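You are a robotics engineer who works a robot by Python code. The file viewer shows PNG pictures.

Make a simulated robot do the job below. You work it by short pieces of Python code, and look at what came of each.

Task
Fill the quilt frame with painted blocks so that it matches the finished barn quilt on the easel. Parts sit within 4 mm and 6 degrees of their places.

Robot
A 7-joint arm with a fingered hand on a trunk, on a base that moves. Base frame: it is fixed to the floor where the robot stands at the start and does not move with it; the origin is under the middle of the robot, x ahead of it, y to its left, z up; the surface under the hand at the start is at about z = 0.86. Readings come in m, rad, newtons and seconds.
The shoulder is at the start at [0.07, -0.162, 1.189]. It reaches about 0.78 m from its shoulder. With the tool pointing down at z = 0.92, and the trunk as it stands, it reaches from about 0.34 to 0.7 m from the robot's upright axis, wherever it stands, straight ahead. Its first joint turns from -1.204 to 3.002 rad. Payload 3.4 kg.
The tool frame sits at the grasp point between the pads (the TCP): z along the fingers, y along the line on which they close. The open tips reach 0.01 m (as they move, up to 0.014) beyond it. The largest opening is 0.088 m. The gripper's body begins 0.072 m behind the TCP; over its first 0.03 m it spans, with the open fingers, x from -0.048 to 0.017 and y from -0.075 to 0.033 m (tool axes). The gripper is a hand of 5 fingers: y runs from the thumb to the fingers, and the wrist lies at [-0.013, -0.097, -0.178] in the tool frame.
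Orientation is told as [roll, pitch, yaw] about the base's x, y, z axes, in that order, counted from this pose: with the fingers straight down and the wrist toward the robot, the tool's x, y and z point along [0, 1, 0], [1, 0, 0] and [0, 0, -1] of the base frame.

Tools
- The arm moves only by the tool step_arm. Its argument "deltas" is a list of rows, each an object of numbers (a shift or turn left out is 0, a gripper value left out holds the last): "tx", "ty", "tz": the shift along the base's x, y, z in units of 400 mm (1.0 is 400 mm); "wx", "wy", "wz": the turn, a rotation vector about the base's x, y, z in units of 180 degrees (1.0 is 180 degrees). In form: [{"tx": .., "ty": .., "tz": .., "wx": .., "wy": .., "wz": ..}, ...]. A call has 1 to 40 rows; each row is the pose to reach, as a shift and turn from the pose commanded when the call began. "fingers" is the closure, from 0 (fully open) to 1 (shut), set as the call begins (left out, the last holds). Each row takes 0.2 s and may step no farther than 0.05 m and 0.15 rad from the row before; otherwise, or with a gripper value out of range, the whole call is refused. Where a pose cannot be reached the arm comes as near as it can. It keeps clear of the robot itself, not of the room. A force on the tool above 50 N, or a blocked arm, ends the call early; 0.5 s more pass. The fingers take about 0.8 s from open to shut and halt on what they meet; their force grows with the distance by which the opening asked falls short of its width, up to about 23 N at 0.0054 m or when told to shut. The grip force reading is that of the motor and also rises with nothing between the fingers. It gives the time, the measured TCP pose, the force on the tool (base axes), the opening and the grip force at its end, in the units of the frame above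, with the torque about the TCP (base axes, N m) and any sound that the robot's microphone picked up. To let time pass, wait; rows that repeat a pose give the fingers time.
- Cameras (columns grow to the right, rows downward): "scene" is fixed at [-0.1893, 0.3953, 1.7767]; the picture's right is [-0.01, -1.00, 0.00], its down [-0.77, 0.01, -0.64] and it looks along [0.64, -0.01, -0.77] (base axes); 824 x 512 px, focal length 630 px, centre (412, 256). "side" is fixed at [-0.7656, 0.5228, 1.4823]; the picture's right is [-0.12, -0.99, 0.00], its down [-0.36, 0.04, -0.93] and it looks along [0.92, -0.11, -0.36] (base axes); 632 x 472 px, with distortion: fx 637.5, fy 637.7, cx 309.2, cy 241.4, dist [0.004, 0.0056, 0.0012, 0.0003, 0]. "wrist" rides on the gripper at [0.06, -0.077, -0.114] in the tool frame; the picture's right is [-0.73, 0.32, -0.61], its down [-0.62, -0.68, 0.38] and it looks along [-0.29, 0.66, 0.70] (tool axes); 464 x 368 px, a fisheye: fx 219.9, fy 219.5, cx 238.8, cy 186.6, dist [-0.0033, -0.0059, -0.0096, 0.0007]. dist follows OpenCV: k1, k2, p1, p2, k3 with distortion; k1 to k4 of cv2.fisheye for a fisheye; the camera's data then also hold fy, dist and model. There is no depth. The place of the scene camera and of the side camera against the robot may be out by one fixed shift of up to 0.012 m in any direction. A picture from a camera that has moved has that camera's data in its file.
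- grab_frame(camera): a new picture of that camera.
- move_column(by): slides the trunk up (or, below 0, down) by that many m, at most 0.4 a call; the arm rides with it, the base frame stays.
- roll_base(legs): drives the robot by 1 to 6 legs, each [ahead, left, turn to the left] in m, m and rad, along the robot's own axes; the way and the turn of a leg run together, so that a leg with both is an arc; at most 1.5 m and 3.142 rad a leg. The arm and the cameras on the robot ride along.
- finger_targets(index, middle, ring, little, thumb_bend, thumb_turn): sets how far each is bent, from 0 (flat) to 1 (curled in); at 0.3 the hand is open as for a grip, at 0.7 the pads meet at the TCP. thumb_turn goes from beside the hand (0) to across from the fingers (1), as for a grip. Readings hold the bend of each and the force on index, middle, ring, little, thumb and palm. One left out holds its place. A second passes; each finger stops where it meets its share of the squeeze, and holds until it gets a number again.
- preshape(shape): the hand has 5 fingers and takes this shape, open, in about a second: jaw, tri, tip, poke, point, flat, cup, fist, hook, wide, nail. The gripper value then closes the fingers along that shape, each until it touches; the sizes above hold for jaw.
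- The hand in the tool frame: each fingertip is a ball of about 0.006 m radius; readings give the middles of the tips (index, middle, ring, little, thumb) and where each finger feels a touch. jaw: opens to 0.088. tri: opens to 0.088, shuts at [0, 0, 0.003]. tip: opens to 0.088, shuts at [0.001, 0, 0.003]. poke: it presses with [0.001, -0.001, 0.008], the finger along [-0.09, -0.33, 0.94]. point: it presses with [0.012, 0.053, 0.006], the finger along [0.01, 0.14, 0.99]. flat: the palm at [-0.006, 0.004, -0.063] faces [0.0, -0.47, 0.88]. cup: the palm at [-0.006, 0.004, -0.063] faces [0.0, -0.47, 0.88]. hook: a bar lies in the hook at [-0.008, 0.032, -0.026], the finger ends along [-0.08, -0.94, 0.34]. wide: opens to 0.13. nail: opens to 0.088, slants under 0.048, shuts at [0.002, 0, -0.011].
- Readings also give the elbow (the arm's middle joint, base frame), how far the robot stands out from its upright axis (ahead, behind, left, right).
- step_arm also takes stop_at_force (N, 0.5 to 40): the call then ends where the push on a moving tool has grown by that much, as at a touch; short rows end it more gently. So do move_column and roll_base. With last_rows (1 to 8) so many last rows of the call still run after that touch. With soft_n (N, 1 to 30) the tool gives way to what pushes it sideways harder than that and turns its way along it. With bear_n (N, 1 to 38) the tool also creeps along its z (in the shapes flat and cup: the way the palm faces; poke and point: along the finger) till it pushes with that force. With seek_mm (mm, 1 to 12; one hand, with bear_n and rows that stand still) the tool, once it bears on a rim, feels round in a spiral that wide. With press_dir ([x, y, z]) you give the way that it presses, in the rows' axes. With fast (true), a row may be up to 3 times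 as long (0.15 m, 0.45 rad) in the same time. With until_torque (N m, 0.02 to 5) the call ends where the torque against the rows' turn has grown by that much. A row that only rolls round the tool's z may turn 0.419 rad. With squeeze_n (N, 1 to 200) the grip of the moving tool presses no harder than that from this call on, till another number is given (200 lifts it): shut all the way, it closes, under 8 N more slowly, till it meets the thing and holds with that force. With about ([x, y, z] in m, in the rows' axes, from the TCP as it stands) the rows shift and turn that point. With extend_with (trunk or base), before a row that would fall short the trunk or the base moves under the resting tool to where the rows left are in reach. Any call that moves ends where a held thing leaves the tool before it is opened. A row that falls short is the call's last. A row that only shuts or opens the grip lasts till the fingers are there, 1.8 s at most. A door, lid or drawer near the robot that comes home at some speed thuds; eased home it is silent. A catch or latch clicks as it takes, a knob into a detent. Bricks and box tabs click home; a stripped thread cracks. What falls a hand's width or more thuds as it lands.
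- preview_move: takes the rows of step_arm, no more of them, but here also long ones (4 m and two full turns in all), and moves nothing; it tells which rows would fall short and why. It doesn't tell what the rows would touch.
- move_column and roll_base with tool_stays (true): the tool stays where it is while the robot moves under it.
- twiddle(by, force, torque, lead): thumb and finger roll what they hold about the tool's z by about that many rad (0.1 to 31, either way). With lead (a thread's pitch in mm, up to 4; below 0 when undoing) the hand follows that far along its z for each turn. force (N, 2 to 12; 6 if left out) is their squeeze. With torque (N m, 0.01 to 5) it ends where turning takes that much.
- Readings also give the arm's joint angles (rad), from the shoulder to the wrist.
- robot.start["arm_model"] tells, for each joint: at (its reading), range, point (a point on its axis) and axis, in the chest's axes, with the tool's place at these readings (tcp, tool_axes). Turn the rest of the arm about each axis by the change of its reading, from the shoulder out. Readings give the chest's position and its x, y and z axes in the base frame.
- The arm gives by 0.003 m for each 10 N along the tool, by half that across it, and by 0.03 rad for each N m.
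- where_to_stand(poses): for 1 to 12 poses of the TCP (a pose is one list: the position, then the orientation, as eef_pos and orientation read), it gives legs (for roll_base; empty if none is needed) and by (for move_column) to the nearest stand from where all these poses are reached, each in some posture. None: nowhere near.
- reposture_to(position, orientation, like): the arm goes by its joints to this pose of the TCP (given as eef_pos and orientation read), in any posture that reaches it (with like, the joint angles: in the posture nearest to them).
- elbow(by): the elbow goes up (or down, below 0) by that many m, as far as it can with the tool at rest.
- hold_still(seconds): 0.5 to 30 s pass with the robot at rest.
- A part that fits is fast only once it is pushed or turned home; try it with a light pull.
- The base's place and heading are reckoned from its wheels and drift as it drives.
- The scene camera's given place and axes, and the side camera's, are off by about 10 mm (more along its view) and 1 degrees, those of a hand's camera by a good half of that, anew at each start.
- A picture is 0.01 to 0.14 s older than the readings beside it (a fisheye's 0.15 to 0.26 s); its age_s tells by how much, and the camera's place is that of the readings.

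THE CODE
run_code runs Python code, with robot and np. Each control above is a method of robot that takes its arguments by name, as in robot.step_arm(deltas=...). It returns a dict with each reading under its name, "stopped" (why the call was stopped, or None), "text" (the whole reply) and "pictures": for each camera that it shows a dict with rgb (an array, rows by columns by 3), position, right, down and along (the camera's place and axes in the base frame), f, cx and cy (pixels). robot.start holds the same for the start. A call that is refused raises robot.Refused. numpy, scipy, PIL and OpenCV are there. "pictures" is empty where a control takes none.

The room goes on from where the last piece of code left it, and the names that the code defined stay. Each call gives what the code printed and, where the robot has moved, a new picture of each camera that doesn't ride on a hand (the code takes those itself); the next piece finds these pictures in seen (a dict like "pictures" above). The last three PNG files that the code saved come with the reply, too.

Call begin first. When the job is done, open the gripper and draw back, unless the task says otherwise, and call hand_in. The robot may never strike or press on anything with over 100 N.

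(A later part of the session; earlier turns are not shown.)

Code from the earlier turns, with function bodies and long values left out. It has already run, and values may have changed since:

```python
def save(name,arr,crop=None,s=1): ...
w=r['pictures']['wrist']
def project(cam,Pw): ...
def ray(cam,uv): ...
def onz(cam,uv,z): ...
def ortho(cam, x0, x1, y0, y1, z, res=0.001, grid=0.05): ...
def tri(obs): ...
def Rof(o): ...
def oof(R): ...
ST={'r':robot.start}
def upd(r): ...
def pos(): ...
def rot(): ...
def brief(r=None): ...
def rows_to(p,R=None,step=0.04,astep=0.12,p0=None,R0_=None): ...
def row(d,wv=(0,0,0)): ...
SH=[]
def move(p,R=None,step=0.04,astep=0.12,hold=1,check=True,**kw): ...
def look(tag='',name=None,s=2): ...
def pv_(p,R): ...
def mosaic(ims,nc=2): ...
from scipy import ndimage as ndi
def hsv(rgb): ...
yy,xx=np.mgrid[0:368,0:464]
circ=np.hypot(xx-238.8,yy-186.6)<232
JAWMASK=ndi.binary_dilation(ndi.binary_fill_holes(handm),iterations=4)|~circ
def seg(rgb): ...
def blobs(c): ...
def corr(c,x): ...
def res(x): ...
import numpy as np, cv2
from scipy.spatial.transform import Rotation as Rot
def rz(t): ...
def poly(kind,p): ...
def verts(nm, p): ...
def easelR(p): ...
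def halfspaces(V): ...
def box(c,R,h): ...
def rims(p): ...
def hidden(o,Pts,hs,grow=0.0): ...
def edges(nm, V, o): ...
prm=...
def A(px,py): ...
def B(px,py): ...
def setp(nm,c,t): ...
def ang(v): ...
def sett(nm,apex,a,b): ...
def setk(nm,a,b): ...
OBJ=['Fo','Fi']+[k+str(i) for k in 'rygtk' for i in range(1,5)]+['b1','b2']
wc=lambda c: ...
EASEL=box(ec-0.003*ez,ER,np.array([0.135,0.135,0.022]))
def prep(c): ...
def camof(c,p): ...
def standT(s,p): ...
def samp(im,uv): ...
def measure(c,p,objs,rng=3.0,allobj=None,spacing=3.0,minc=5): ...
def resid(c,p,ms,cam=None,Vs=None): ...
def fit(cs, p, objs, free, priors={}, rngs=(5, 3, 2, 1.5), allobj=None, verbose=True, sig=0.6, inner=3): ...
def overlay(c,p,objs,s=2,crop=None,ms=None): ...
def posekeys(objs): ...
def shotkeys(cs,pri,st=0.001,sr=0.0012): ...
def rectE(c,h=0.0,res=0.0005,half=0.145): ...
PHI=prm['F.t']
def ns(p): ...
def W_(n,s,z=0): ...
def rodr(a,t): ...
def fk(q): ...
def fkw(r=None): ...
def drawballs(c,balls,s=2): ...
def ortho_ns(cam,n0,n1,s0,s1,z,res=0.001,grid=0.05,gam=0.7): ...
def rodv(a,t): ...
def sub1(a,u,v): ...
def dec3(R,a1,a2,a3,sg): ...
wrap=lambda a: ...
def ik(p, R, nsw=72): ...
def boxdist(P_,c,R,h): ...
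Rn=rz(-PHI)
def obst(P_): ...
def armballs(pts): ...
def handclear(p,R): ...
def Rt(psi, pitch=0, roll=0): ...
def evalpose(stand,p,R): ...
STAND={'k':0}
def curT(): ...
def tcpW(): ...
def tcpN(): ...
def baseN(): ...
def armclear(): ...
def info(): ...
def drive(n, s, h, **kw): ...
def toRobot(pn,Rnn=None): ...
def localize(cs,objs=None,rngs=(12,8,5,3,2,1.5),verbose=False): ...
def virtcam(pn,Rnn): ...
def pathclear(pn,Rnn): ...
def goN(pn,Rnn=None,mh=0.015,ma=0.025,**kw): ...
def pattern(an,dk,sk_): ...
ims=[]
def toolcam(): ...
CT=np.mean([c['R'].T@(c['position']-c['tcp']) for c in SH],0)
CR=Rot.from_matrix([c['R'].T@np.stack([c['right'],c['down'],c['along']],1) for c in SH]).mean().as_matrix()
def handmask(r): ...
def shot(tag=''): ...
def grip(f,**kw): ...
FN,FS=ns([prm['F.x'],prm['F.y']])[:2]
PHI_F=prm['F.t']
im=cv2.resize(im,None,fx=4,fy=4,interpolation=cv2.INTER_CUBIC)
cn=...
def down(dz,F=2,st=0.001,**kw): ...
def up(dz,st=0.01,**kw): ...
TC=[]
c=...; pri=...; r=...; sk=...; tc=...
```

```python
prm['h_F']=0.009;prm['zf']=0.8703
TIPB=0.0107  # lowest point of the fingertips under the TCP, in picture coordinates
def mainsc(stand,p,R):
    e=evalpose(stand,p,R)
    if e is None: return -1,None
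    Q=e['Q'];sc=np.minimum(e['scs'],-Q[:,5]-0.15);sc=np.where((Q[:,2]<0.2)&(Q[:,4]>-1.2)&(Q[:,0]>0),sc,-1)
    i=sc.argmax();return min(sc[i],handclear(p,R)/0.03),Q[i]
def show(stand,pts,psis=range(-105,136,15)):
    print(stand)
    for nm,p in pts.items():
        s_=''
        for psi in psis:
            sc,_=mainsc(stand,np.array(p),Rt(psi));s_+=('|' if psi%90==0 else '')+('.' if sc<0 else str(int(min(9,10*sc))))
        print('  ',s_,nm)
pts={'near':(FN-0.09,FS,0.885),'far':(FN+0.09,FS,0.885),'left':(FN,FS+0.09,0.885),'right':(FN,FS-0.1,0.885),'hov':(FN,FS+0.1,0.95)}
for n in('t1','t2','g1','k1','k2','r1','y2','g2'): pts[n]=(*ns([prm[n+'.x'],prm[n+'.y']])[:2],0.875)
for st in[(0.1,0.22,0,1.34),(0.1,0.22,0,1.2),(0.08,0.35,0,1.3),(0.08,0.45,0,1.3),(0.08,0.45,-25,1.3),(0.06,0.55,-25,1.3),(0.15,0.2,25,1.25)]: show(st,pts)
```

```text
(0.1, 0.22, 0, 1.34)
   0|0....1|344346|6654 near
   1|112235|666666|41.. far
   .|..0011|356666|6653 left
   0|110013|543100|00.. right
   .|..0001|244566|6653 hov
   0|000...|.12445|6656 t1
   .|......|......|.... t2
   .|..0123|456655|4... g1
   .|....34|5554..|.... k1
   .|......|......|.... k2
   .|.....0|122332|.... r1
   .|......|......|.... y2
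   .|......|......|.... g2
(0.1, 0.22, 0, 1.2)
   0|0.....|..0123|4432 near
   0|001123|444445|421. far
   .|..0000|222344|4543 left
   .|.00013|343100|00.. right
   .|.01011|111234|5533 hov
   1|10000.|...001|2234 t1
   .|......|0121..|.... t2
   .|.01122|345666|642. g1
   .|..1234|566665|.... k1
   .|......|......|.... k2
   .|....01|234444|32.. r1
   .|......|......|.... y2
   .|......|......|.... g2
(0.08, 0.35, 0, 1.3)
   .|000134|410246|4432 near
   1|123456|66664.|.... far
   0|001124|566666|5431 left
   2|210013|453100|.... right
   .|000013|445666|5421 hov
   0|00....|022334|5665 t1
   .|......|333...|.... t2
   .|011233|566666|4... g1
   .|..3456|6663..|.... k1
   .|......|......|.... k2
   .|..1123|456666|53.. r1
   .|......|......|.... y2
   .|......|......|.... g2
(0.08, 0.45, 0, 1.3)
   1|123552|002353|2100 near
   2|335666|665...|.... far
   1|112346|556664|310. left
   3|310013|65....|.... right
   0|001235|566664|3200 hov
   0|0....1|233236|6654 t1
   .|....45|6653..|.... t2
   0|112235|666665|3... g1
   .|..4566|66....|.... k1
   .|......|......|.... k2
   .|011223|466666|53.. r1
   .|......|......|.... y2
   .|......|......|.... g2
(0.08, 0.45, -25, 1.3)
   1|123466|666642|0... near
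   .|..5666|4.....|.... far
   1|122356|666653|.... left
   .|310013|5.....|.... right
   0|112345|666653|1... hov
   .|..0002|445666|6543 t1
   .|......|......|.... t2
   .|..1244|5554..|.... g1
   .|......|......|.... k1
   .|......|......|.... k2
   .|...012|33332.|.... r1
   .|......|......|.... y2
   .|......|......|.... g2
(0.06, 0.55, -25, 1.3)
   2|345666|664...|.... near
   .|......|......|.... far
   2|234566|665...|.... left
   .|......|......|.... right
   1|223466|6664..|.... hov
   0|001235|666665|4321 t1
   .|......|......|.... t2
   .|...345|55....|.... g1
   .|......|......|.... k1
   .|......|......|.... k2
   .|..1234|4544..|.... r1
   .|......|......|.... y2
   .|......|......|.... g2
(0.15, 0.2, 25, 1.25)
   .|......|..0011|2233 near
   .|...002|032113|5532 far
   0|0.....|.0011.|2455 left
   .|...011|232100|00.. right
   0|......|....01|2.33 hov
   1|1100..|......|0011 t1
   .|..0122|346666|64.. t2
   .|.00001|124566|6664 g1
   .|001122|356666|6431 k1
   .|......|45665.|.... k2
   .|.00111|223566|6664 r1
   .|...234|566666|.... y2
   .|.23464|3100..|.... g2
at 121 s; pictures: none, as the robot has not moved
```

```python
def pN(nm): return np.array([*ns([prm[nm+'.x'],prm[nm+'.y']])[:2],np.degrees(prm[nm+'.t']-PHI)])
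def frame2N(x,y,t):
    c=rz(prm['F.t'])@[x,y,0]+[prm['F.x'],prm['F.y'],0];return np.array([*ns(c)[:2],np.degrees(t+prm['F.t']-PHI)])
TG={}
for k in range(4):
    a=k*np.pi/2;R=rz(a)[:2,:2]
    TG['y',k]=(*(rz(a+np.pi/8)[:2,0]*0.0525),a+np.pi/8);TG['r',k]=(*(rz(a-np.pi/8)[:2,0]*0.0525),a-np.pi/8)
    TG['g',k]=(*(R@[0.0684,0.0684]),a);TG['t',k]=(*(R@[0.0832,0]),a+np.pi);TG['k',k]=(*(R@[0.1062,0.0097]),a+np.pi/2)
NOM=pattern(0.0562,0.1053,0.0099)
HELD={}
def statics(): return [n for n in OBJ if n!=HELD.get('nm')]
def camRt(c):
    cam=camof(c,prm);return np.stack([cam['right'],cam['down'],cam['along']],1),cam['position']
def est(c):
    Rc,o=camRt(c);tc=toolcam();Rtc=np.stack([tc['right'],tc['down'],tc['along']],1);R=Rc@Rtc.T
    return Rn@(o-R@tc['position']),Rn@R
def fitcam(c,extra=(),rngs=(4,2.5,1.5,1.2),st=0.001,sr=0.001,skip=()):
    pri={};sk=shotkeys([c],pri,st,sr)
    return fit([c],prm,[n for n in statics() if n not in skip and n not in extra],sk,pri,rngs=rngs,verbose=False,allobj=OBJ)
def fitobj(cs,nms,rngs=(4,2.5,1.5,1.2),sp=0.004):
    ks=posekeys(nms);pri={k:(prm[k],sp if k[-1]!='t' else 0.1) for k in ks}
    return fit(cs,prm,nms,ks,pri,rngs=rngs,verbose=False)
def view(c,objs,name='a.png',crop=(130,110,370,340),s=4):
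    a=overlay(c,prm,objs,s,crop);b=overlay(c,prm,[],s,crop)
    if name: save(name,np.hstack([b,a]))
    return a
def relmove(d,wv=(0,0,0),step=0.01,hold=1,**kw):
    # d, wv in table axes
    Rs,ts=curT();d=Rs.T@Rn.T@np.asarray(d,float);wv=Rs.T@Rn.T@np.asarray(wv,float)
    n=int(max(1,np.ceil(np.linalg.norm(d)/step),np.ceil(np.linalg.norm(wv)/0.05)))
    rows=[row(d*k/n,wv*k/n) for k in range(1,n+1)]
    return upd(robot.step_arm(deltas=rows+[rows[-1]]*hold,**kw))
def opening2f(o): return float(np.clip(1-o/0.0868,0,1))
def grasp_pose(nm,psi,off=(0,0)):
    # off: TCP offset from the part's centroid in tool x,y
    p=pN(nm);R=Rt(psi);return np.array([p[0],p[1],0])+R[:,0]*off[0]+R[:,1]*off[1],R
def align(nm,dpsi,off,z,tol=0.0006,n=3,verbose=True):
    for i in range(n):
        c=look('align');o=fitcam(c,extra=[nm]);old=pN(nm);o2=fitobj([c],[nm])
        p,R=est(c);g,Rg=grasp_pose(nm,pN(nm)[2]+dpsi,off);g[2]=z
        d=g-p;wv=Rot.from_matrix(Rg@R.T).as_rotvec()
        if verbose: print('align',nm,'cam n',o['n'],round(o['med'],2),'obj n',o2['n'],round(o2['med'],2),'moved',np.round((pN(nm)-old)*[1e3,1e3,1],1),'d',np.round(d*1e3,1),'w',np.round(np.degrees(wv),2),'vis-read',np.round((p-tcpN()[0])*1e3,1))
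        if np.abs(d[:2]).max()<tol and abs(d[2])<0.0015 and np.abs(wv).max()<0.012: break
        if i<n-1: relmove(d,wv)
    return c,d,wv
grip(opening2f(0.072))
g,R=grasp_pose('g1',pN('g1')[2]);print(g,pN('g1'))
goN((0.66,0.15,0.95),Rt(-10));goN((g[0],g[1],0.93),R);info()
c,d,wv=align('g1',0,(0,0),prm['zt']+TIPB+0.011+0.008);info()
view(c,['g1','k1','r2','Fo']);
```

```text
[0.6306 0.2671 0.    ] [  0.6306   0.2671 -24.6218]
t 124.9 tcpN [0.633  0.2694 0.9285] rpy [  0.2   0.2 -24.6] F [-0.2, -0.5, -0.1] open 0.0735 ff [0.0, 0.0, 0.1, 0.1, 0.0, 0.1] q [1.203, 0.035, -1.887, 1.229, 0.656, -1.337, 1.96] clear (0.283, 0.213, array([0.4536, 0.0759, 1.2201])) base [0.098 0.221 0.15  1.34 ]
align g1 cam n 532 0.19 obj n 59 0.12 moved [-0.8 -2.   0.1] d [ -4.4  -5.3 -40.7] w [-0.21 -0.2  -0.04] vis-read [-0.1  1.4 -1.2]
align g1 cam n 504 0.19 obj n 38 0.08 moved [ 1.   2.3 -0.2] d [ 3.2  3.5 -0.2] w [-0.03  0.14 -0.26] vis-read [1.3 1.6 0.1]
align g1 cam n 531 0.19 obj n 53 0.11 moved [-0.   0.1  0.4] d [-0.5 -0.4 -0.4] w [ 0.44 -0.18  0.69] vis-read [-0.1  1.4 -0.7]
t 128.3 tcpN [0.6314 0.2665 0.8891] rpy [ -0.4  -0.  -25. ] F [0.4, -0.2, -0.6] open 0.0735 ff [0.1, 0.0, 0.1, 0.0, 0.0, 0.0] q [1.114, -0.009, -1.904, 1.091, 0.599, -1.269, 1.957] clear (0.284, 0.214, array([0.4411, 0.0897, 1.1948])) base [0.098 0.221 0.15  1.34 ]
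at 128 s; pictures: scene, side, a.png
```

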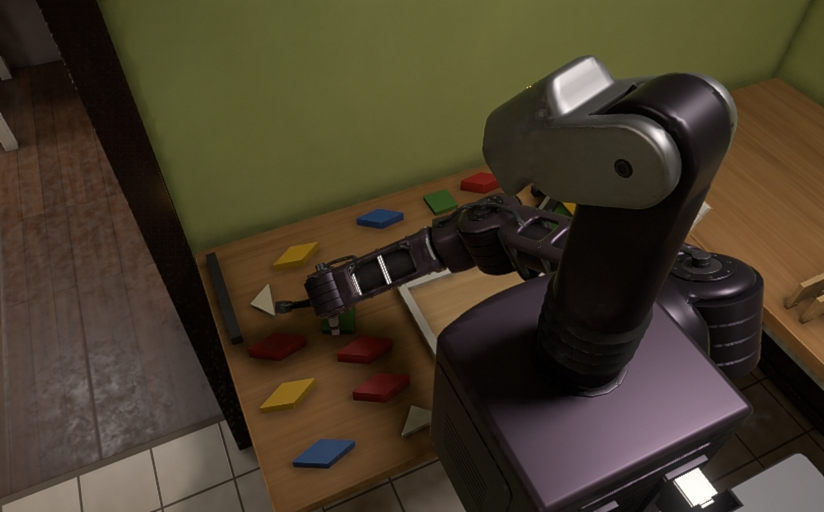

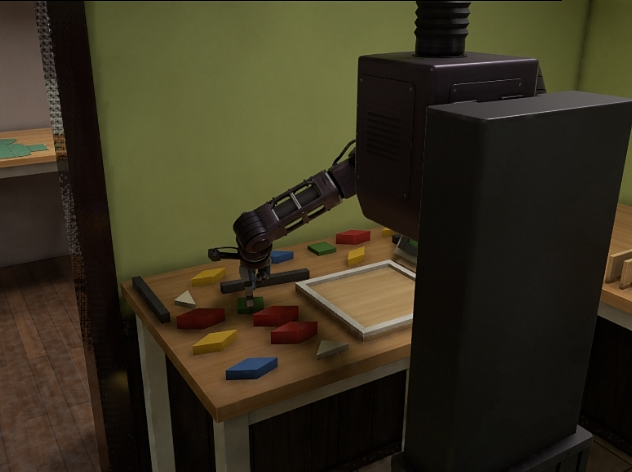

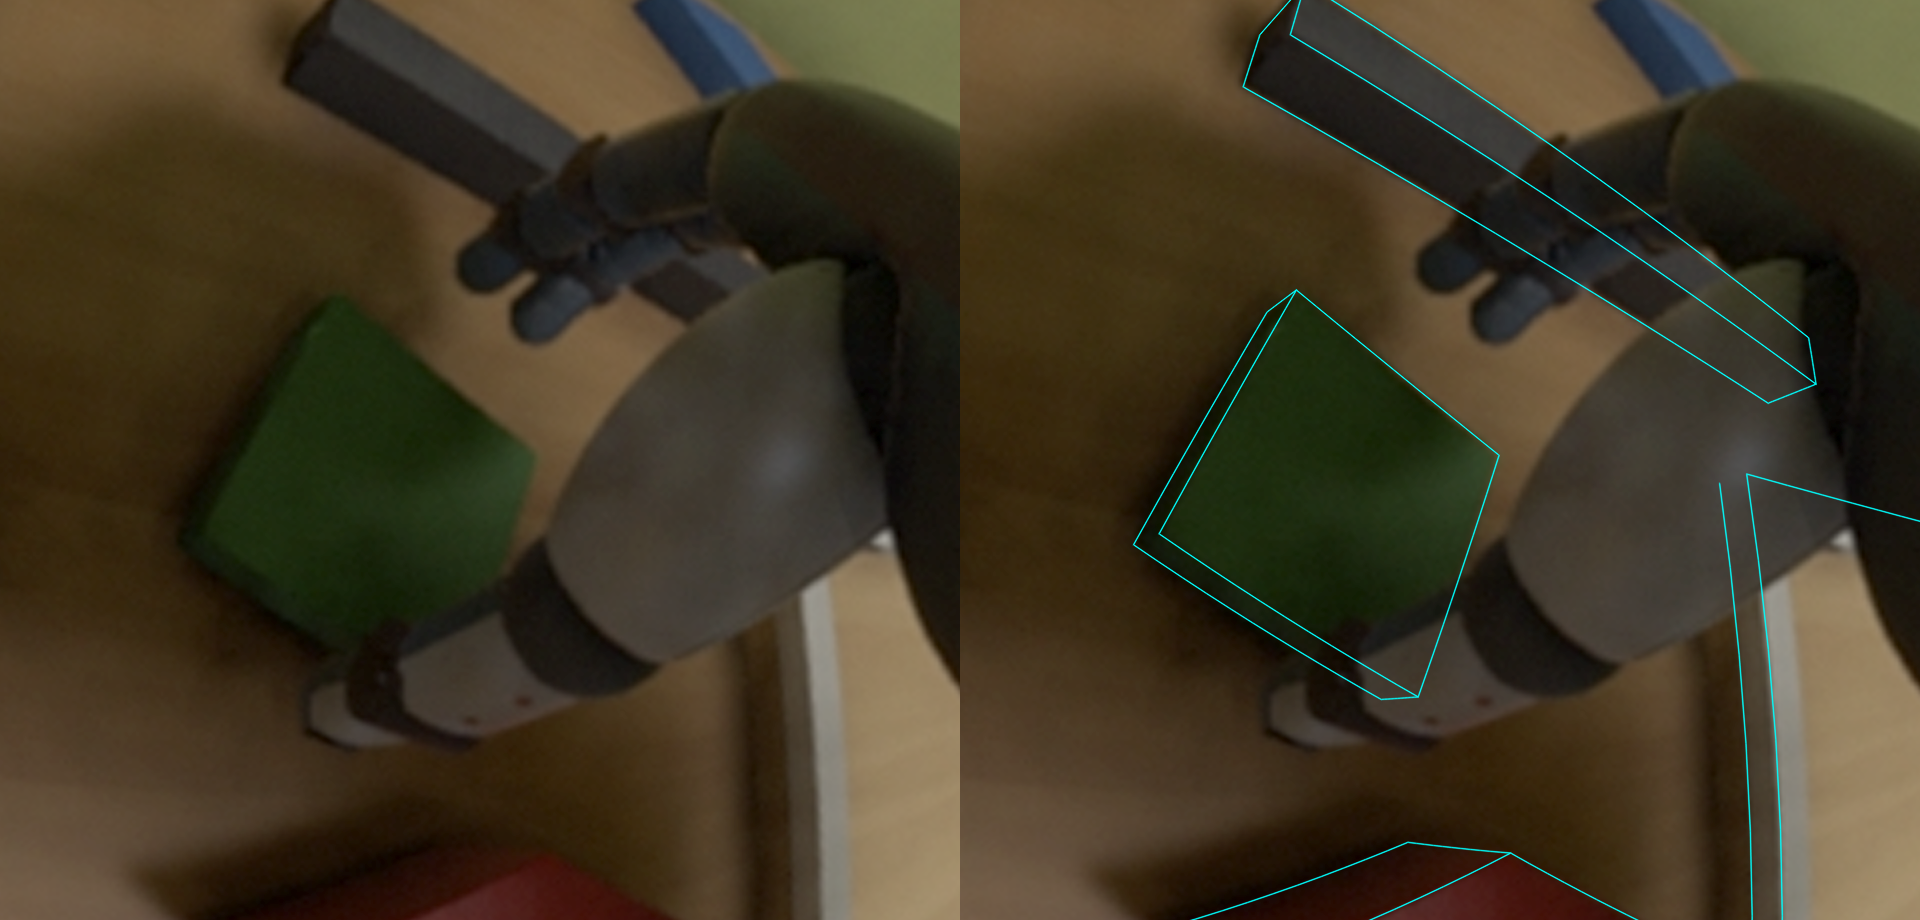

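```python
def feat(v,lam):
    L=np.log(v+4.0);return np.stack([L[...,0]-L[...,1],0.7*(L[...,1]-L[...,2]),lam*L.mean(-1)],-1)
PROTO={'r':(100,29,25),'y':(125,92,26),'g':(42,62,28),'b':(42,58,84),'t':(140,128,105),'k':(36,34,32),'F':(125,120,110)}
def measure(c,p,objs,rng=3.0,allobj=None,spacing=2.5,minc=2.5):
    cam=camof(c,p);o=cam['position'];im=prep(c);Hh,Ww=im.shape[:2]
    allobj=allobj or OBJ
    HS={n:halfspaces(verts(n,p)) for n in allobj if n[0]!='F'}
    occ=[(n,h,0.0004) for n,h in HS.items()]+[('rim',halfspaces(v),0.0) for v in rims(p)]
    if not c.get('noeasel'): occ.append(('E',halfspaces(EASEL),0.004))
    mask=c.get('mask',JAWMASK if cam.get('model')=='fisheye' else None)
    out=[];PAD=8
    ss=np.arange(-np.ceil(rng)-2.25,np.ceil(rng)+2.26,0.25)
    for nm in objs:
        V=verts(nm,p);uvV=project(cam,V);nv=len(V)//2
        I=[];J=[];T=[];K=[];Wd=[]
        for i,j,kind,wid in edges(nm,V,o):
            if nm=='Fo' and i>=nv: continue
            L=np.linalg.norm(uvV[i]-uvV[j])
            if L<4 or L>1e7: continue
            wpx=wid*cam['f']
            if kind==1 and wpx<2.5 and nm[0]!='F': continue
            n=int(min(max(1,(L-4)/spacing),50));mg=min(0.5,max(2.5/L,0.01))
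            t=np.linspace(mg,1-mg,n) if n>1 else np.array([0.5])
            I+=[i]*n;J+=[j]*n;T+=list(t);K+=[kind]*n;Wd+=[wpx]*n
        if not I: continue
        I,J,T,K,Wd=map(np.array,(I,J,T,K,Wd))
        Pts=V[I]*(1-T[:,None])+V[J]*T[:,None]
        uv=project(cam,Pts);tg=project(cam,Pts+1e-3*(V[J]-V[I]))-uv;tg/=np.linalg.norm(tg,axis=1,keepdims=True)+1e-15
        nr=np.c_[tg[:,1],-tg[:,0]]
        # normal points away from the body (for creases: away from the top face)
        ref=np.where((K==1)[:,None]|(nm[0]=='F'),V[:nv].mean(0)+(Pts[:,2:]-V[0,2])*[0,0,1]*(nm[0]=='F'),V.mean(0))
        inw=project(cam,Pts+1e-3*(ref-Pts))-uv
        sg=-np.sign((inw*nr).sum(1))*(-1 if nm=='Fi' else 1);nr=nr*sg[:,None]
        ok=(uv[:,0]>4)&(uv[:,0]<Ww-5)&(uv[:,1]>4)&(uv[:,1]<Hh-5)
        if mask is not None: ok&=~mask[np.clip(uv[:,1].round().astype(int),0,Hh-1),np.clip(uv[:,0].round().astype(int),0,Ww-1)]
        if not ok.any(): continue
        for n2,h,g in occ:
            if n2!=nm and not(n2=='rim' and nm[0]=='F' and False): ok&=~hidden(o,Pts,h,g)
        if not ok.any(): continue
        I,J,T,K,Wd,uv,tg,nr=[a[ok] for a in(I,J,T,K,Wd,uv,tg,nr)]
        pr=sum(samp(im,uv[:,None]+ss[None,:,None]*nr[:,None]+d*tg[:,None]) for d in(-1.2,0,1.2))/3
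        g=ndi.gaussian_filter1d(pr,2.4,axis=1,order=1,mode='nearest')*4
        gl=g.mean(-1,keepdims=True);G=np.sqrt((gl[...,0]**2)*2+((g-gl)**2).sum(-1)*4)
        k0=nm[0];lam=0.35 if k0 in'ktF' else 0.15
        ph=feat(pr,lam);dd=np.linalg.norm(ph-feat(np.array(PROTO[k0],float)*0.85,lam),axis=-1)
        di=np.roll(dd,7,1);do=np.roll(dd,-7,1);li=np.log(pr.mean(-1)+4);dl=np.roll(li,7,1)-np.roll(li,-7,1)
        dch=np.linalg.norm((np.roll(ph,7,1)-np.roll(ph,-7,1))[...,:2],axis=-1)
        if k0=='F': gate=np.where((K==1)[:,None],dl>0.03,(do-di>0.03)|(dl>0.15))*1.0
        else:
            go=np.clip((do-di-0.02)/0.12,0,1)*(di<0.75)
            gc=np.clip((dl-0.03)/0.1,0,1)*np.clip((0.4-dch)/0.15,0,1)*(di<0.6)
            if k0 in'ryg': gc=gc*(do<0.6)
            gate=np.where((K==1)[:,None],gc,go)
        pk=(G[:,1:-1]>=G[:,:-2])&(G[:,1:-1]>G[:,2:])&(np.abs(ss[1:-1])<=rng)
        sc=np.where(pk,np.sqrt(G[:,1:-1])*gate[:,1:-1]*np.exp(-0.5*(ss[1:-1]/(0.7*rng))**2),0)
        b=sc.argmax(1)+1;ar=np.arange(len(b));g0,gm,gp=G[ar,b],G[ar,b-1],G[ar,b+1]
        s=ss[b]+0.25*0.5*(gm-gp)/np.minimum(gm-2*g0+gp,-1e-9)
        ok=(sc.max(1)>0)&(g0>minc)
        wt=np.minimum(g0/12,1)*np.sqrt(gate[ar,b])
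        wt=wt*np.where((Wd<2.5)&(Wd>0.4)&(np.abs(I-J)!=nv),0.4,1)*np.where(I>=nv,0.5 if k0!='F' else 0.2,1)
        if ok.any(): out.append(dict(nm=nm,I=I[ok],J=J[ok],T=T[ok],K=K[ok],q=(uv+s[:,None]*nr)[ok],n=nr[ok],w=wt[ok],s=s[ok],ntot=len(ok)))
    return out
keep=[prm['g1.'+a] for a in'xyt']
for c in SH[-3:]:
    for dx in(0,0.002,-0.002):
        prm['g1.x'],prm['g1.y'],prm['g1.t']=keep[0]+dx,keep[1]+dx,keep[2]
        o=fitcam(c,extra=['g1']);o2=fitobj([c],['g1']);print(o['n'],round(o['med'],2),round(o['inl'],2),o2['n'],round(o2['med'],2),pN('g1'),np.round((est(c)[0]-Rn@(curT()[0]@c['tcp']+curT()[1]))*1e3,1))
def viewm(c,objs,name='a.png',crop=(130,110,370,340),s=4):
    a=overlay(c,prm,[],s)
    for m_ in measure(c,prm,objs,1.5):
        for q,k,w_ in zip(m_['q'],m_['K'],m_['w']): cv2.circle(a,tuple(int(v) for v in (q+0.5)*s),1 if w_<0.4 else 2,(255,0,255) if k else (0,255,255),-1)
    a=a[crop[1]*s:crop[3]*s,crop[0]*s:crop[2]*s]
    if name: save(name,a)
    return a
viewm(c,OBJ,crop=(0,0,464,368),s=3);
```

```text
556 0.19 0.96 78 0.12 [  0.6307   0.2672 -24.5627] [-0.3  1.3 -1.1]
556 0.19 0.96 78 0.12 [  0.6307   0.2673 -24.5709] [-0.3  1.3 -1.1]
556 0.19 0.96 78 0.11 [  0.6307   0.2672 -24.5542] [-0.3  1.3 -1.1]
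588 0.2 0.93 92 0.17 [  0.6307   0.2673 -24.8992] [1.1 1.5 0.2]
588 0.2 0.93 92 0.17 [  0.6307   0.2673 -24.9045] [1.1 1.5 0.2]
588 0.2 0.93 91 0.16 [  0.6307   0.2673 -24.894 ] [1.1 1.5 0.2]
606 0.17 0.93 102 0.15 [  0.6307   0.2674 -24.4667] [-0.2  1.4 -0.7]
606 0.17 0.93 102 0.15 [  0.6307   0.2674 -24.4704] [-0.2  1.4 -0.7]
606 0.17 0.93 102 0.14 [  0.6307   0.2674 -24.463 ] [-0.2  1.4 -0.7]
at 128 s; pictures: a.png
```

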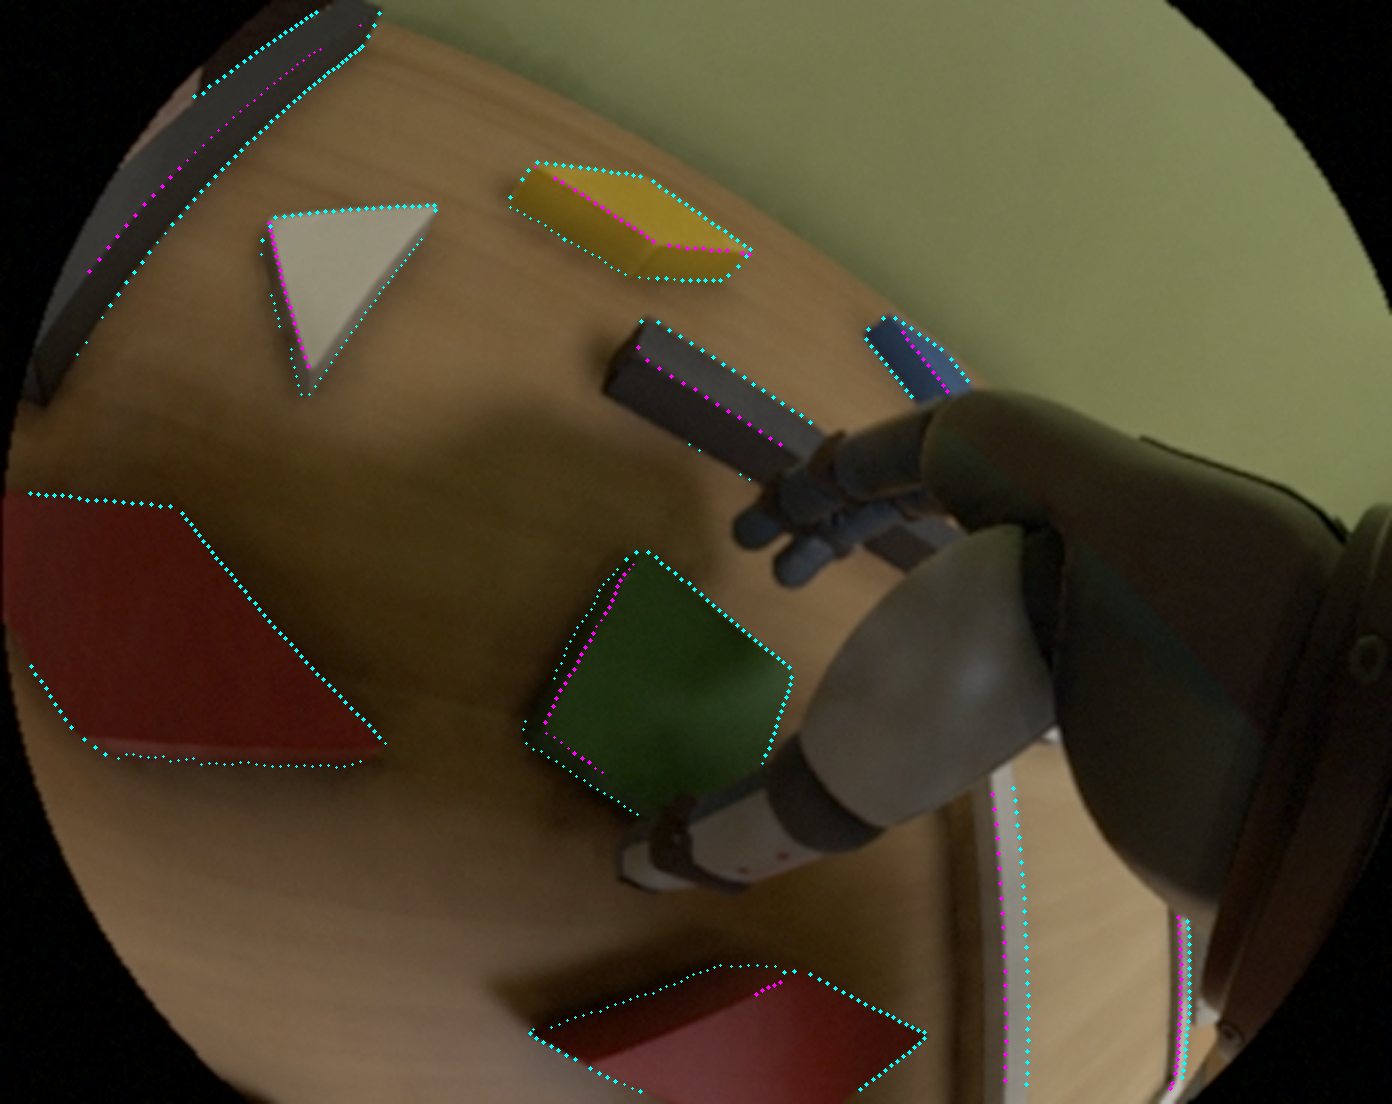

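```python
def set6(nm,R,t):
    # world pose of the part (origin at its bottom centroid)
    yaw=np.arctan2(R[1,0]-R[0,1],R[0,0]+R[1,1]);yaw=prm[nm+'.t']+wrap(yaw-prm[nm+'.t'])
    v=Rot.from_matrix(rz(-yaw)@R).as_rotvec()
    prm[nm+'.x'],prm[nm+'.y'],prm[nm+'.z']=map(float,t);prm[nm+'.t']=float(yaw);prm[nm+'.rx'],prm[nm+'.ry']=float(v[0]),float(v[1])
def get6(nm):
    if nm+'.rx' in prm: return rz(prm[nm+'.t'])@Rot.from_rotvec([prm[nm+'.rx'],prm[nm+'.ry'],0]).as_matrix(),np.array([prm[nm+'.x'],prm[nm+'.y'],prm[nm+'.z']])
    return rz(prm[nm+'.t']),np.array([prm[nm+'.x'],prm[nm+'.y'],prm['zf'] if prm.get(nm+'.in') else prm['zt']])
def flat(nm,inframe):
    for a in('z','rx','ry'): prm.pop(nm+'.'+a,None)
    prm[nm+'.in']=inframe
def remember(c,nm):
    Rc,o=camRt(c);R,t=get6(nm);HELD.update(nm=nm,R=Rc.T@R,t=Rc.T@(t-o))
def predict(c):
    Rc,o=camRt(c);set6(HELD['nm'],Rc@HELD['R'],o+Rc@HELD['t'])
def heldlook(rngs=(3,2,1.5,1.2),sp=0.001,sr=0.02,sz=None,zfix=None,update=True,verbose=True):
    nm=HELD['nm'];c=look('held')
    pri={};shotkeys([c],pri);predict(c);o=fitcam(c);predict(c)
    R0_,t0_=get6(nm)
    ks=[nm+'.'+a for a in('x','y','z','t','rx','ry')];pri={k:(prm[k],sp if i<3 else sr) for i,k in enumerate(ks)}
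    if sz: pri[nm+'.z']=(prm[nm+'.z'],sz)
    if zfix is not None: pri[nm+'.z']=(zfix,0.0001)
    o2=fit([c],prm,[nm],ks,pri,rngs=rngs,verbose=False)
    R,t=get6(nm);p,Rt_=est(c);Rw=Rn.T@Rt_
    if verbose: print('held',nm,'cam',o['n'],round(o['med'],2),'obj',o2 and o2['n'],o2 and round(o2['med'],2),'slip(tool)',np.round(Rw.T@(t-t0_)*1e3,1),np.round(np.degrees(Rw.T@Rot.from_matrix(R@R0_.T).as_rotvec()),1),'in tool',np.round(Rw.T@(t-Rn.T@p)*1e3,1),'pose',pN(nm),'z',round(t[2],4),'tilt',np.round(np.degrees([prm[nm+'.rx'],prm[nm+'.ry']]),1),'ff',ST['r']['finger forces'],'open',ST['r']['opening'])
    if update and o2: remember(c,nm)
    return c
p,R=est(c);dz=p[2]-(prm['zt']+TIPB+0.001)
down(dz,2.5,0.002);info()
r=grip(1.0,squeeze_n=7);r=upd(robot.hold_still(seconds=1));print(r['text'])
c=look('closed');fitcam(c,extra=['g1']);old=pN('g1');o2=fitobj([c],['g1']);print(pN('g1')-old,o2['n'],o2['med'],est(c)[0])
remember(c,'g1');a1=view(c,['g1'],None)
up(0.03,0.005);c=heldlook();a2=view(c,['g1'],None);save('a.png',np.hstack([a1,a2]))
```

```text
t 130.7 tcpN [0.6316 0.266  0.8697] rpy [ -0.5  -0.  -25.1] F [-0.4, -0.4, 0.8] open 0.0735 ff [0.1, 0.0, 0.0, 0.0, 0.0, 0.0] q [1.077, -0.03, -1.908, 1.019, 0.579, -1.225, 1.948] clear (0.285, 0.214, array([0.4344, 0.0971, 1.1823])) base [0.098 0.221 0.15  1.337]
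time: 133.6
eef_pos: [0.4689, 0.4991, 0.8703]
orientation: [-0.008, 0.0, -0.018]
force: [-0.5, 0.1, -0.3]
mean force: [0.38, -0.21, 0.2]
torque: [0.02, 0.02, -0.02]
opening: 0.0502
finger_force: 7.2
shape: tri
bend: [0.48, 0.48, 1.0, 1.0, 0.46, 0.99]
finger forces: [2.9, 3.6, 0.0, 0.0, 6.5, 0.1]
fingertips: [[0.0073, 0.0308, 0.0031], [-0.0072, 0.0305, 0.0031], [-0.0214, -0.0041, -0.055], [-0.0312, -0.0049, -0.0598], [-0.0001, -0.0331, 0.0027]]
touch: [[0.0073, 0.0264, 0.0028], [-0.0072, 0.0267, 0.0033], -, -, [0.0008, -0.0292, 0.0029]]
joint angles: [1.077, -0.03, -1.909, 1.021, 0.579, -1.225, 1.95]
elbow: [0.3578, 0.2644, 1.1838]
trunk travel left (down, up): [-0.825, 0.115]
robot x, y, heading: [-0.001, 0.2418, 0.421]
stands out: [0.586, 0.261, 0.261, 0.261]
chest position: [0.0003, 0.2404, 1.3372]
chest axes: [[0.9122, 0.4097, -0.001], [-0.4097, 0.9122, 0.0006], [0.0011, -0.0001, 1.0]]
[-0.0001 -0.     -0.0427] 64 0.22302605205784015 [0.6313 0.2672 0.8698]
held g1 cam 632 0.2 obj 58 0.17 slip(tool) [ 0.2 -0.2  0. ] [-0.2  0.2  0.1] in tool [ 0.2 -1.  11.5] pose [  0.6304   0.2677 -24.5326] z 0.8891 tilt [ 0.2 -0.2] ff [3.0, 3.4, 0.0, 0.0, 6.5, 0.1] open 0.0502
at 136 s; pictures: scene, side, a.png
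```

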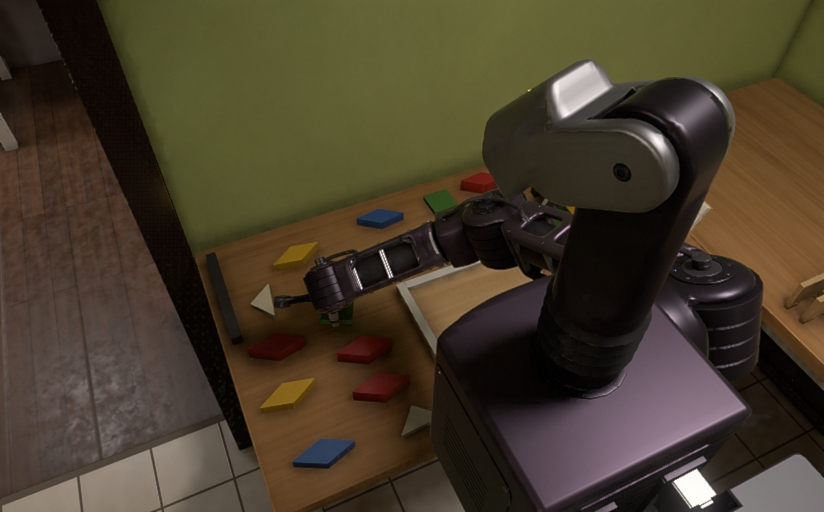

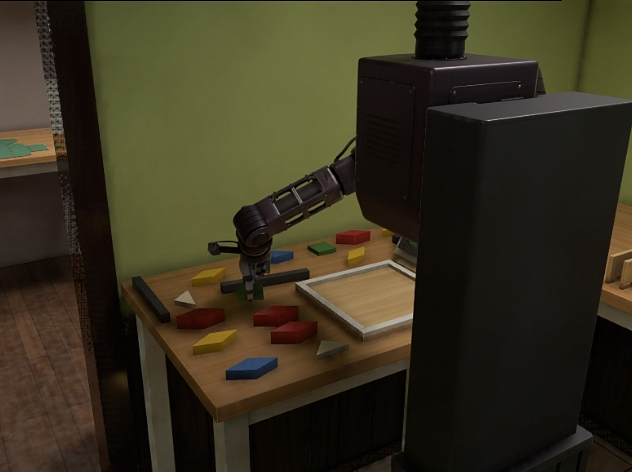

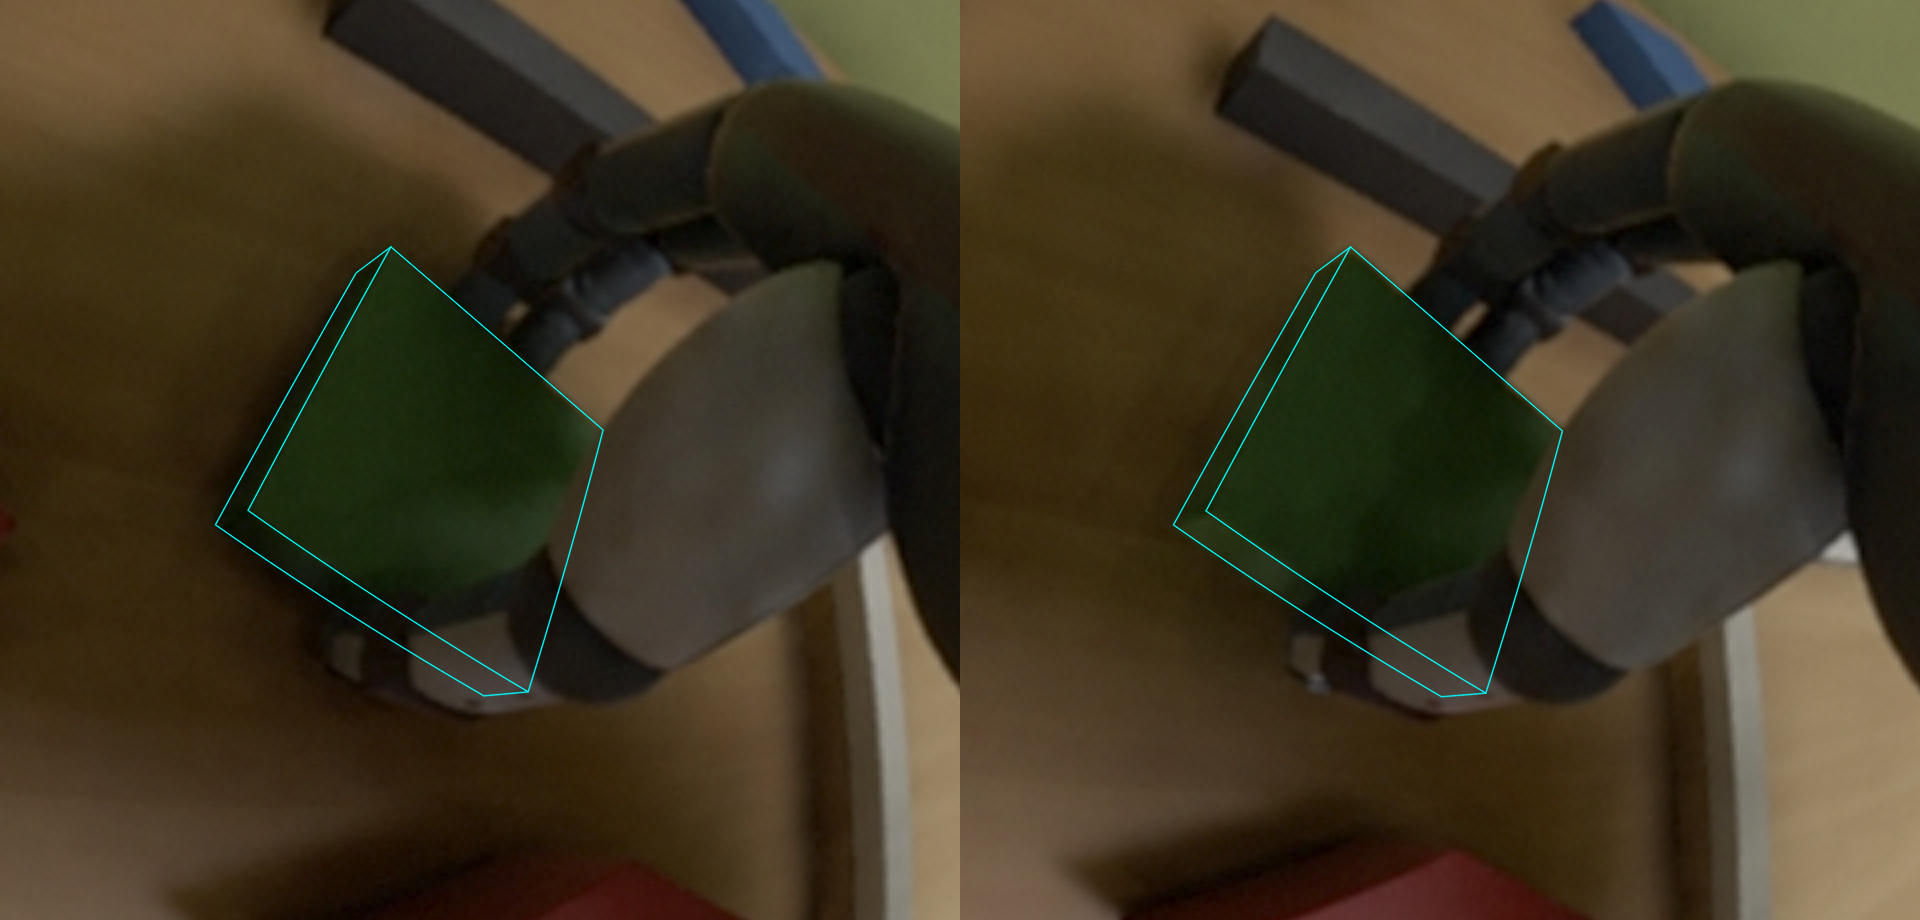

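```python
SYM={'g':90,'r':180,'y':180,'k':180,'t':360}
def heldN():
    R,t=get6(HELD['nm']);return Rn@R,Rn@t
def target(key,psi_hint=None,c=None,dxy=(0,0)):
    x,y,t=TG[key];g=frame2N(x+dxy[0],y+dxy[1],t);return g
def tool_for(c,g,z,psi=None):
    # tool pose that puts the held part flat at g=(n,s,deg), bottom at z
    nm=HELD['nm'];Rp,tp=heldN();p,R=est(c);Rrel=R.T@Rp;trel=R.T@(tp-p);best=None
    cur=np.degrees(oof(R)[2]) if psi is None else psi
    for k in range(0,360,SYM[nm[0]]):
        Rg=rz(np.radians(g[2]+k))@Rrel.T;e=abs(wrap(oof(Rg)[2]-np.radians(cur)))
        if best is None or e<best[0]: best=(e,Rg)
    Rg=best[1];return np.array([g[0],g[1],z])-Rg@trel,Rg
def perr(g):
    nm=HELD['nm'];a=pN(nm);s=SYM[nm[0]];return np.array([(a[0]-g[0])*1e3,(a[1]-g[1])*1e3,(a[2]-g[2]+s/2)%s-s/2])
def servo(g,z,tol=0.4,atol=0.4,n=4,c=None,ztol=0.001,tilt=True,**kw):
    for i in range(n):
        if c is None or i: c=heldlook(verbose=False,**kw)
        p,R=est(c);pg,Rg=tool_for(c,g,z);e=perr(g);nm=HELD['nm']
        wv=Rot.from_matrix(Rg@R.T).as_rotvec();ez_=prm[nm+'.z']-z
        print('  servo',np.round(e,2),'dz',round(ez_*1e3,1),'tilt',np.round(np.degrees(wv[:2]),1),'F',ST['r'].get('mean force'),'in tool',np.round(R.T@(heldN()[1]-p)*1e3,1))
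        if np.abs(e[:2]).max()<tol and abs(e[2])<atol and abs(ez_)<ztol and np.abs(wv[:2]).max()<0.015: break
        if i<n-1: relmove(pg-p,wv,step=0.006)
    return c,e
g=target(('g',0));pg,Rg=tool_for(c,g,prm['zf']+0.04,0);print(g,pg,np.degrees(oof(Rg)))
up(0.025);goN(pg,Rg,step=0.03);info()
c,e=servo(g,prm['zf']+0.015,n=2)
c,e=servo(g,prm['zf']+0.003,c=c,n=5)
view(c,['g1','Fo','Fi']);
```

```text
[ 0.5869  0.0831 -0.024 ] [0.5879 0.083  0.9218] [-0.6189  0.1334 -0.462 ]
t 139.2 tcpN [0.5895 0.086  0.9211] rpy [-0.5  0.1 -0.5] F [-0.6, -0.7, 0.1] open 0.0503 ff [2.9, 3.4, 0.0, 0.1, 6.5, 0.0] q [1.323, 0.684, -2.119, 1.799, 0.358, -0.953, 1.794] clear (0.139, 0.192, array([ 0.4122, -0.1168,  1.2611])) base [0.098 0.221 0.15  1.339]
  servo [ 0.43  2.13 -0.38] dz 24.6 tilt [-0.3  0.1] F [-0.22, 0.15, -0.25] in tool [ 0.2 -1.  11.5]
  servo [ 0.92 -1.52  0.  ] dz -1.6 tilt [-0.  -0.1] F [-0.27, 0.13, -0.24] in tool [ 0.6 -0.9 11.5]
  servo [ 0.92 -1.52  0.  ] dz 10.4 tilt [-0.  -0.1] F [-0.27, 0.13, -0.24] in tool [ 0.6 -0.9 11.5]
  servo [-1.11  0.37 -0.05] dz 0.4 tilt [0.1 0.2] F [0.28, -0.22, 0.14] in tool [ 0.5 -0.9 11.5]
  servo [-0.09  0.38 -0.27] dz -0.3 tilt [0.1 0.3] F [0.28, 0.14, -0.28] in tool [ 0.5 -1.  11.6]
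at 144 s; pictures: scene, side, a.png
```

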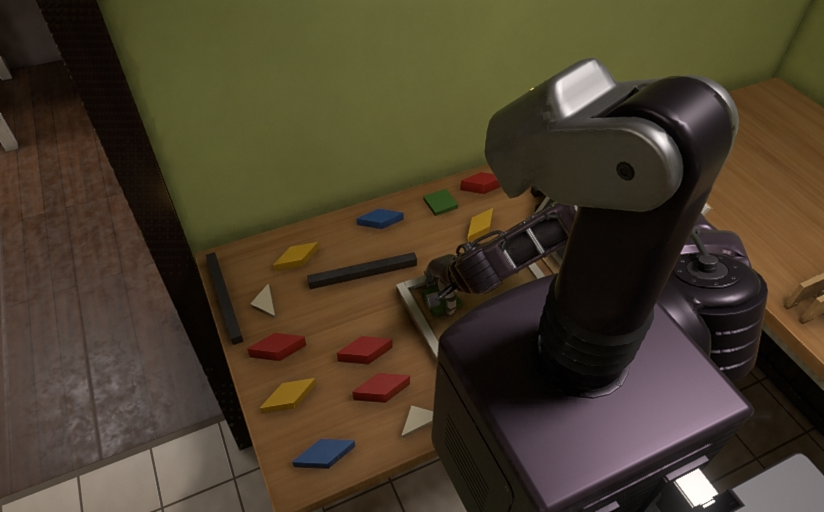

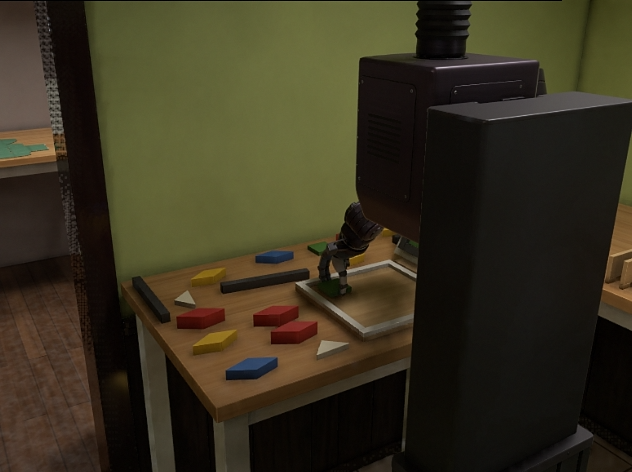

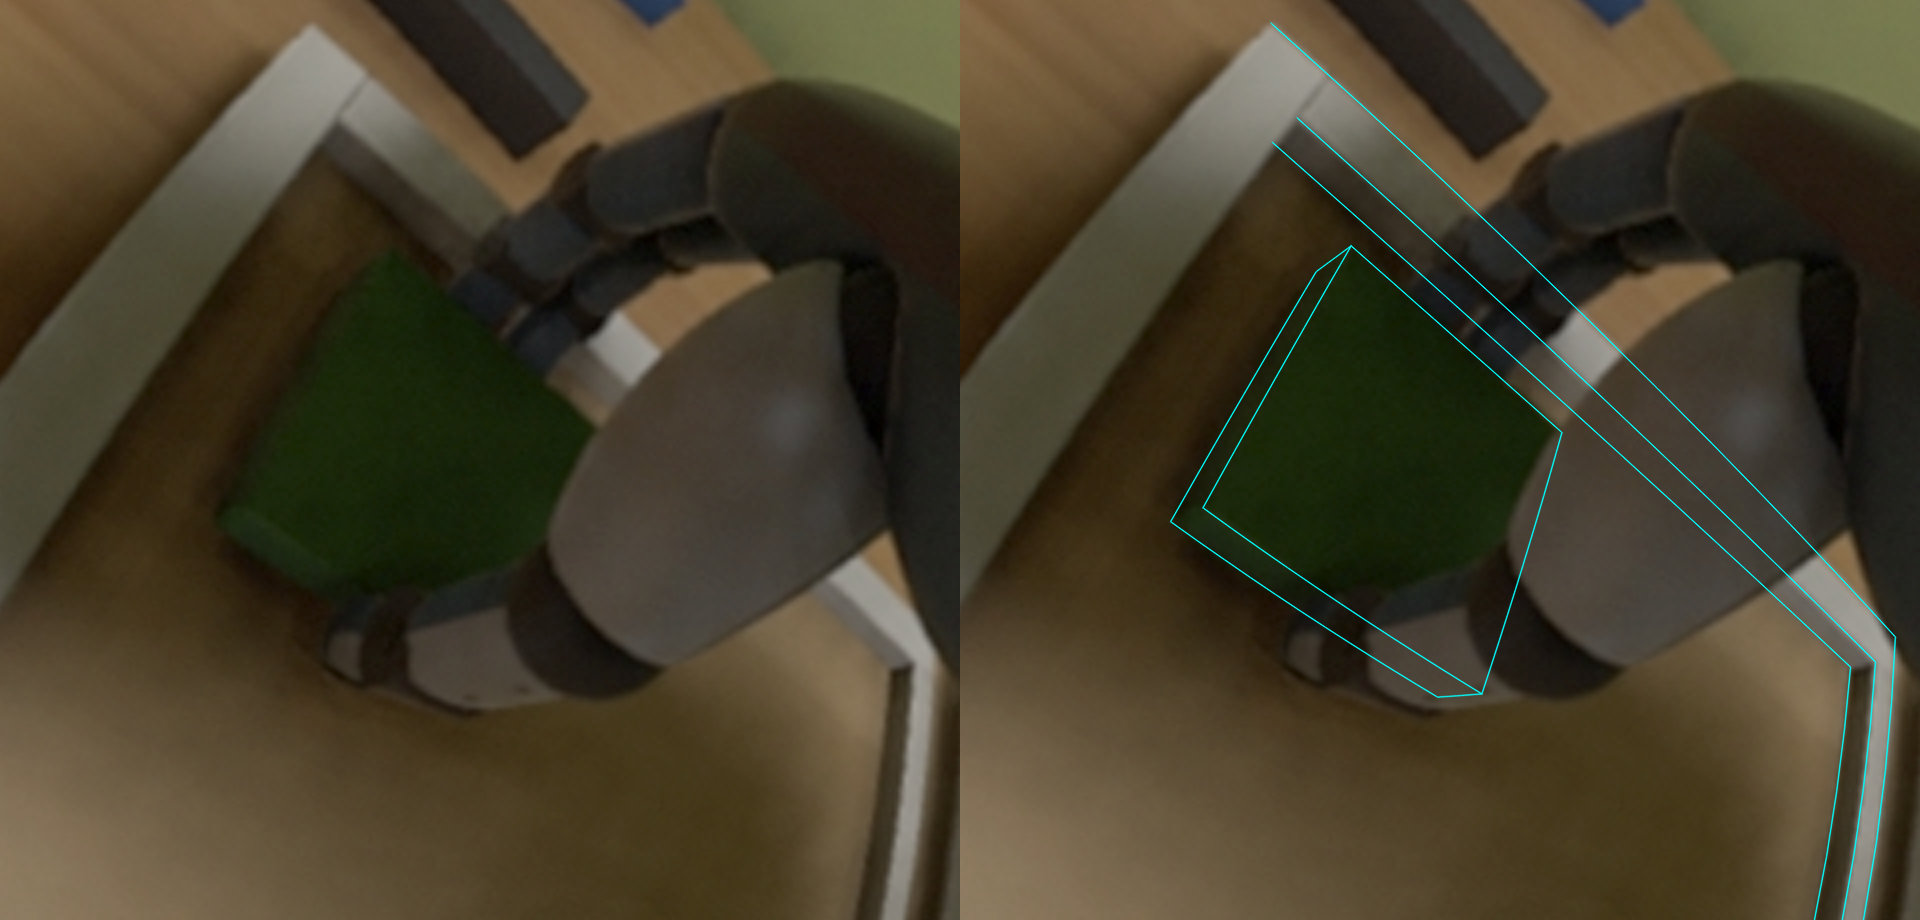

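```python
r=down(0.006,1.5,0.0007);c=heldlook();print(perr(g),ST['r']['mean force'])
```

```text
STOPPED: stopped in row 8: the force on the tool changed by as much as was asked; the commanded pose now lies on the row's line, as far along as the tool got
held g1 cam 418 0.24 obj 69 0.34 slip(tool) [-0.2 -0.1 -0.1] [-0.1  0.1 -0.3] in tool [ 0.3 -1.1 11.5] pose [0.5874 0.0827 0.3939] z 0.8708 tilt [ 0.3 -0. ] ff [2.9, 3.3, 0.0, 0.1, 5.9, 0.0] open 0.0505
[ 0.4612 -0.3879  0.418 ] [-0.27, 0.14, 0.69]
at 147 s; pictures: scene, side
```

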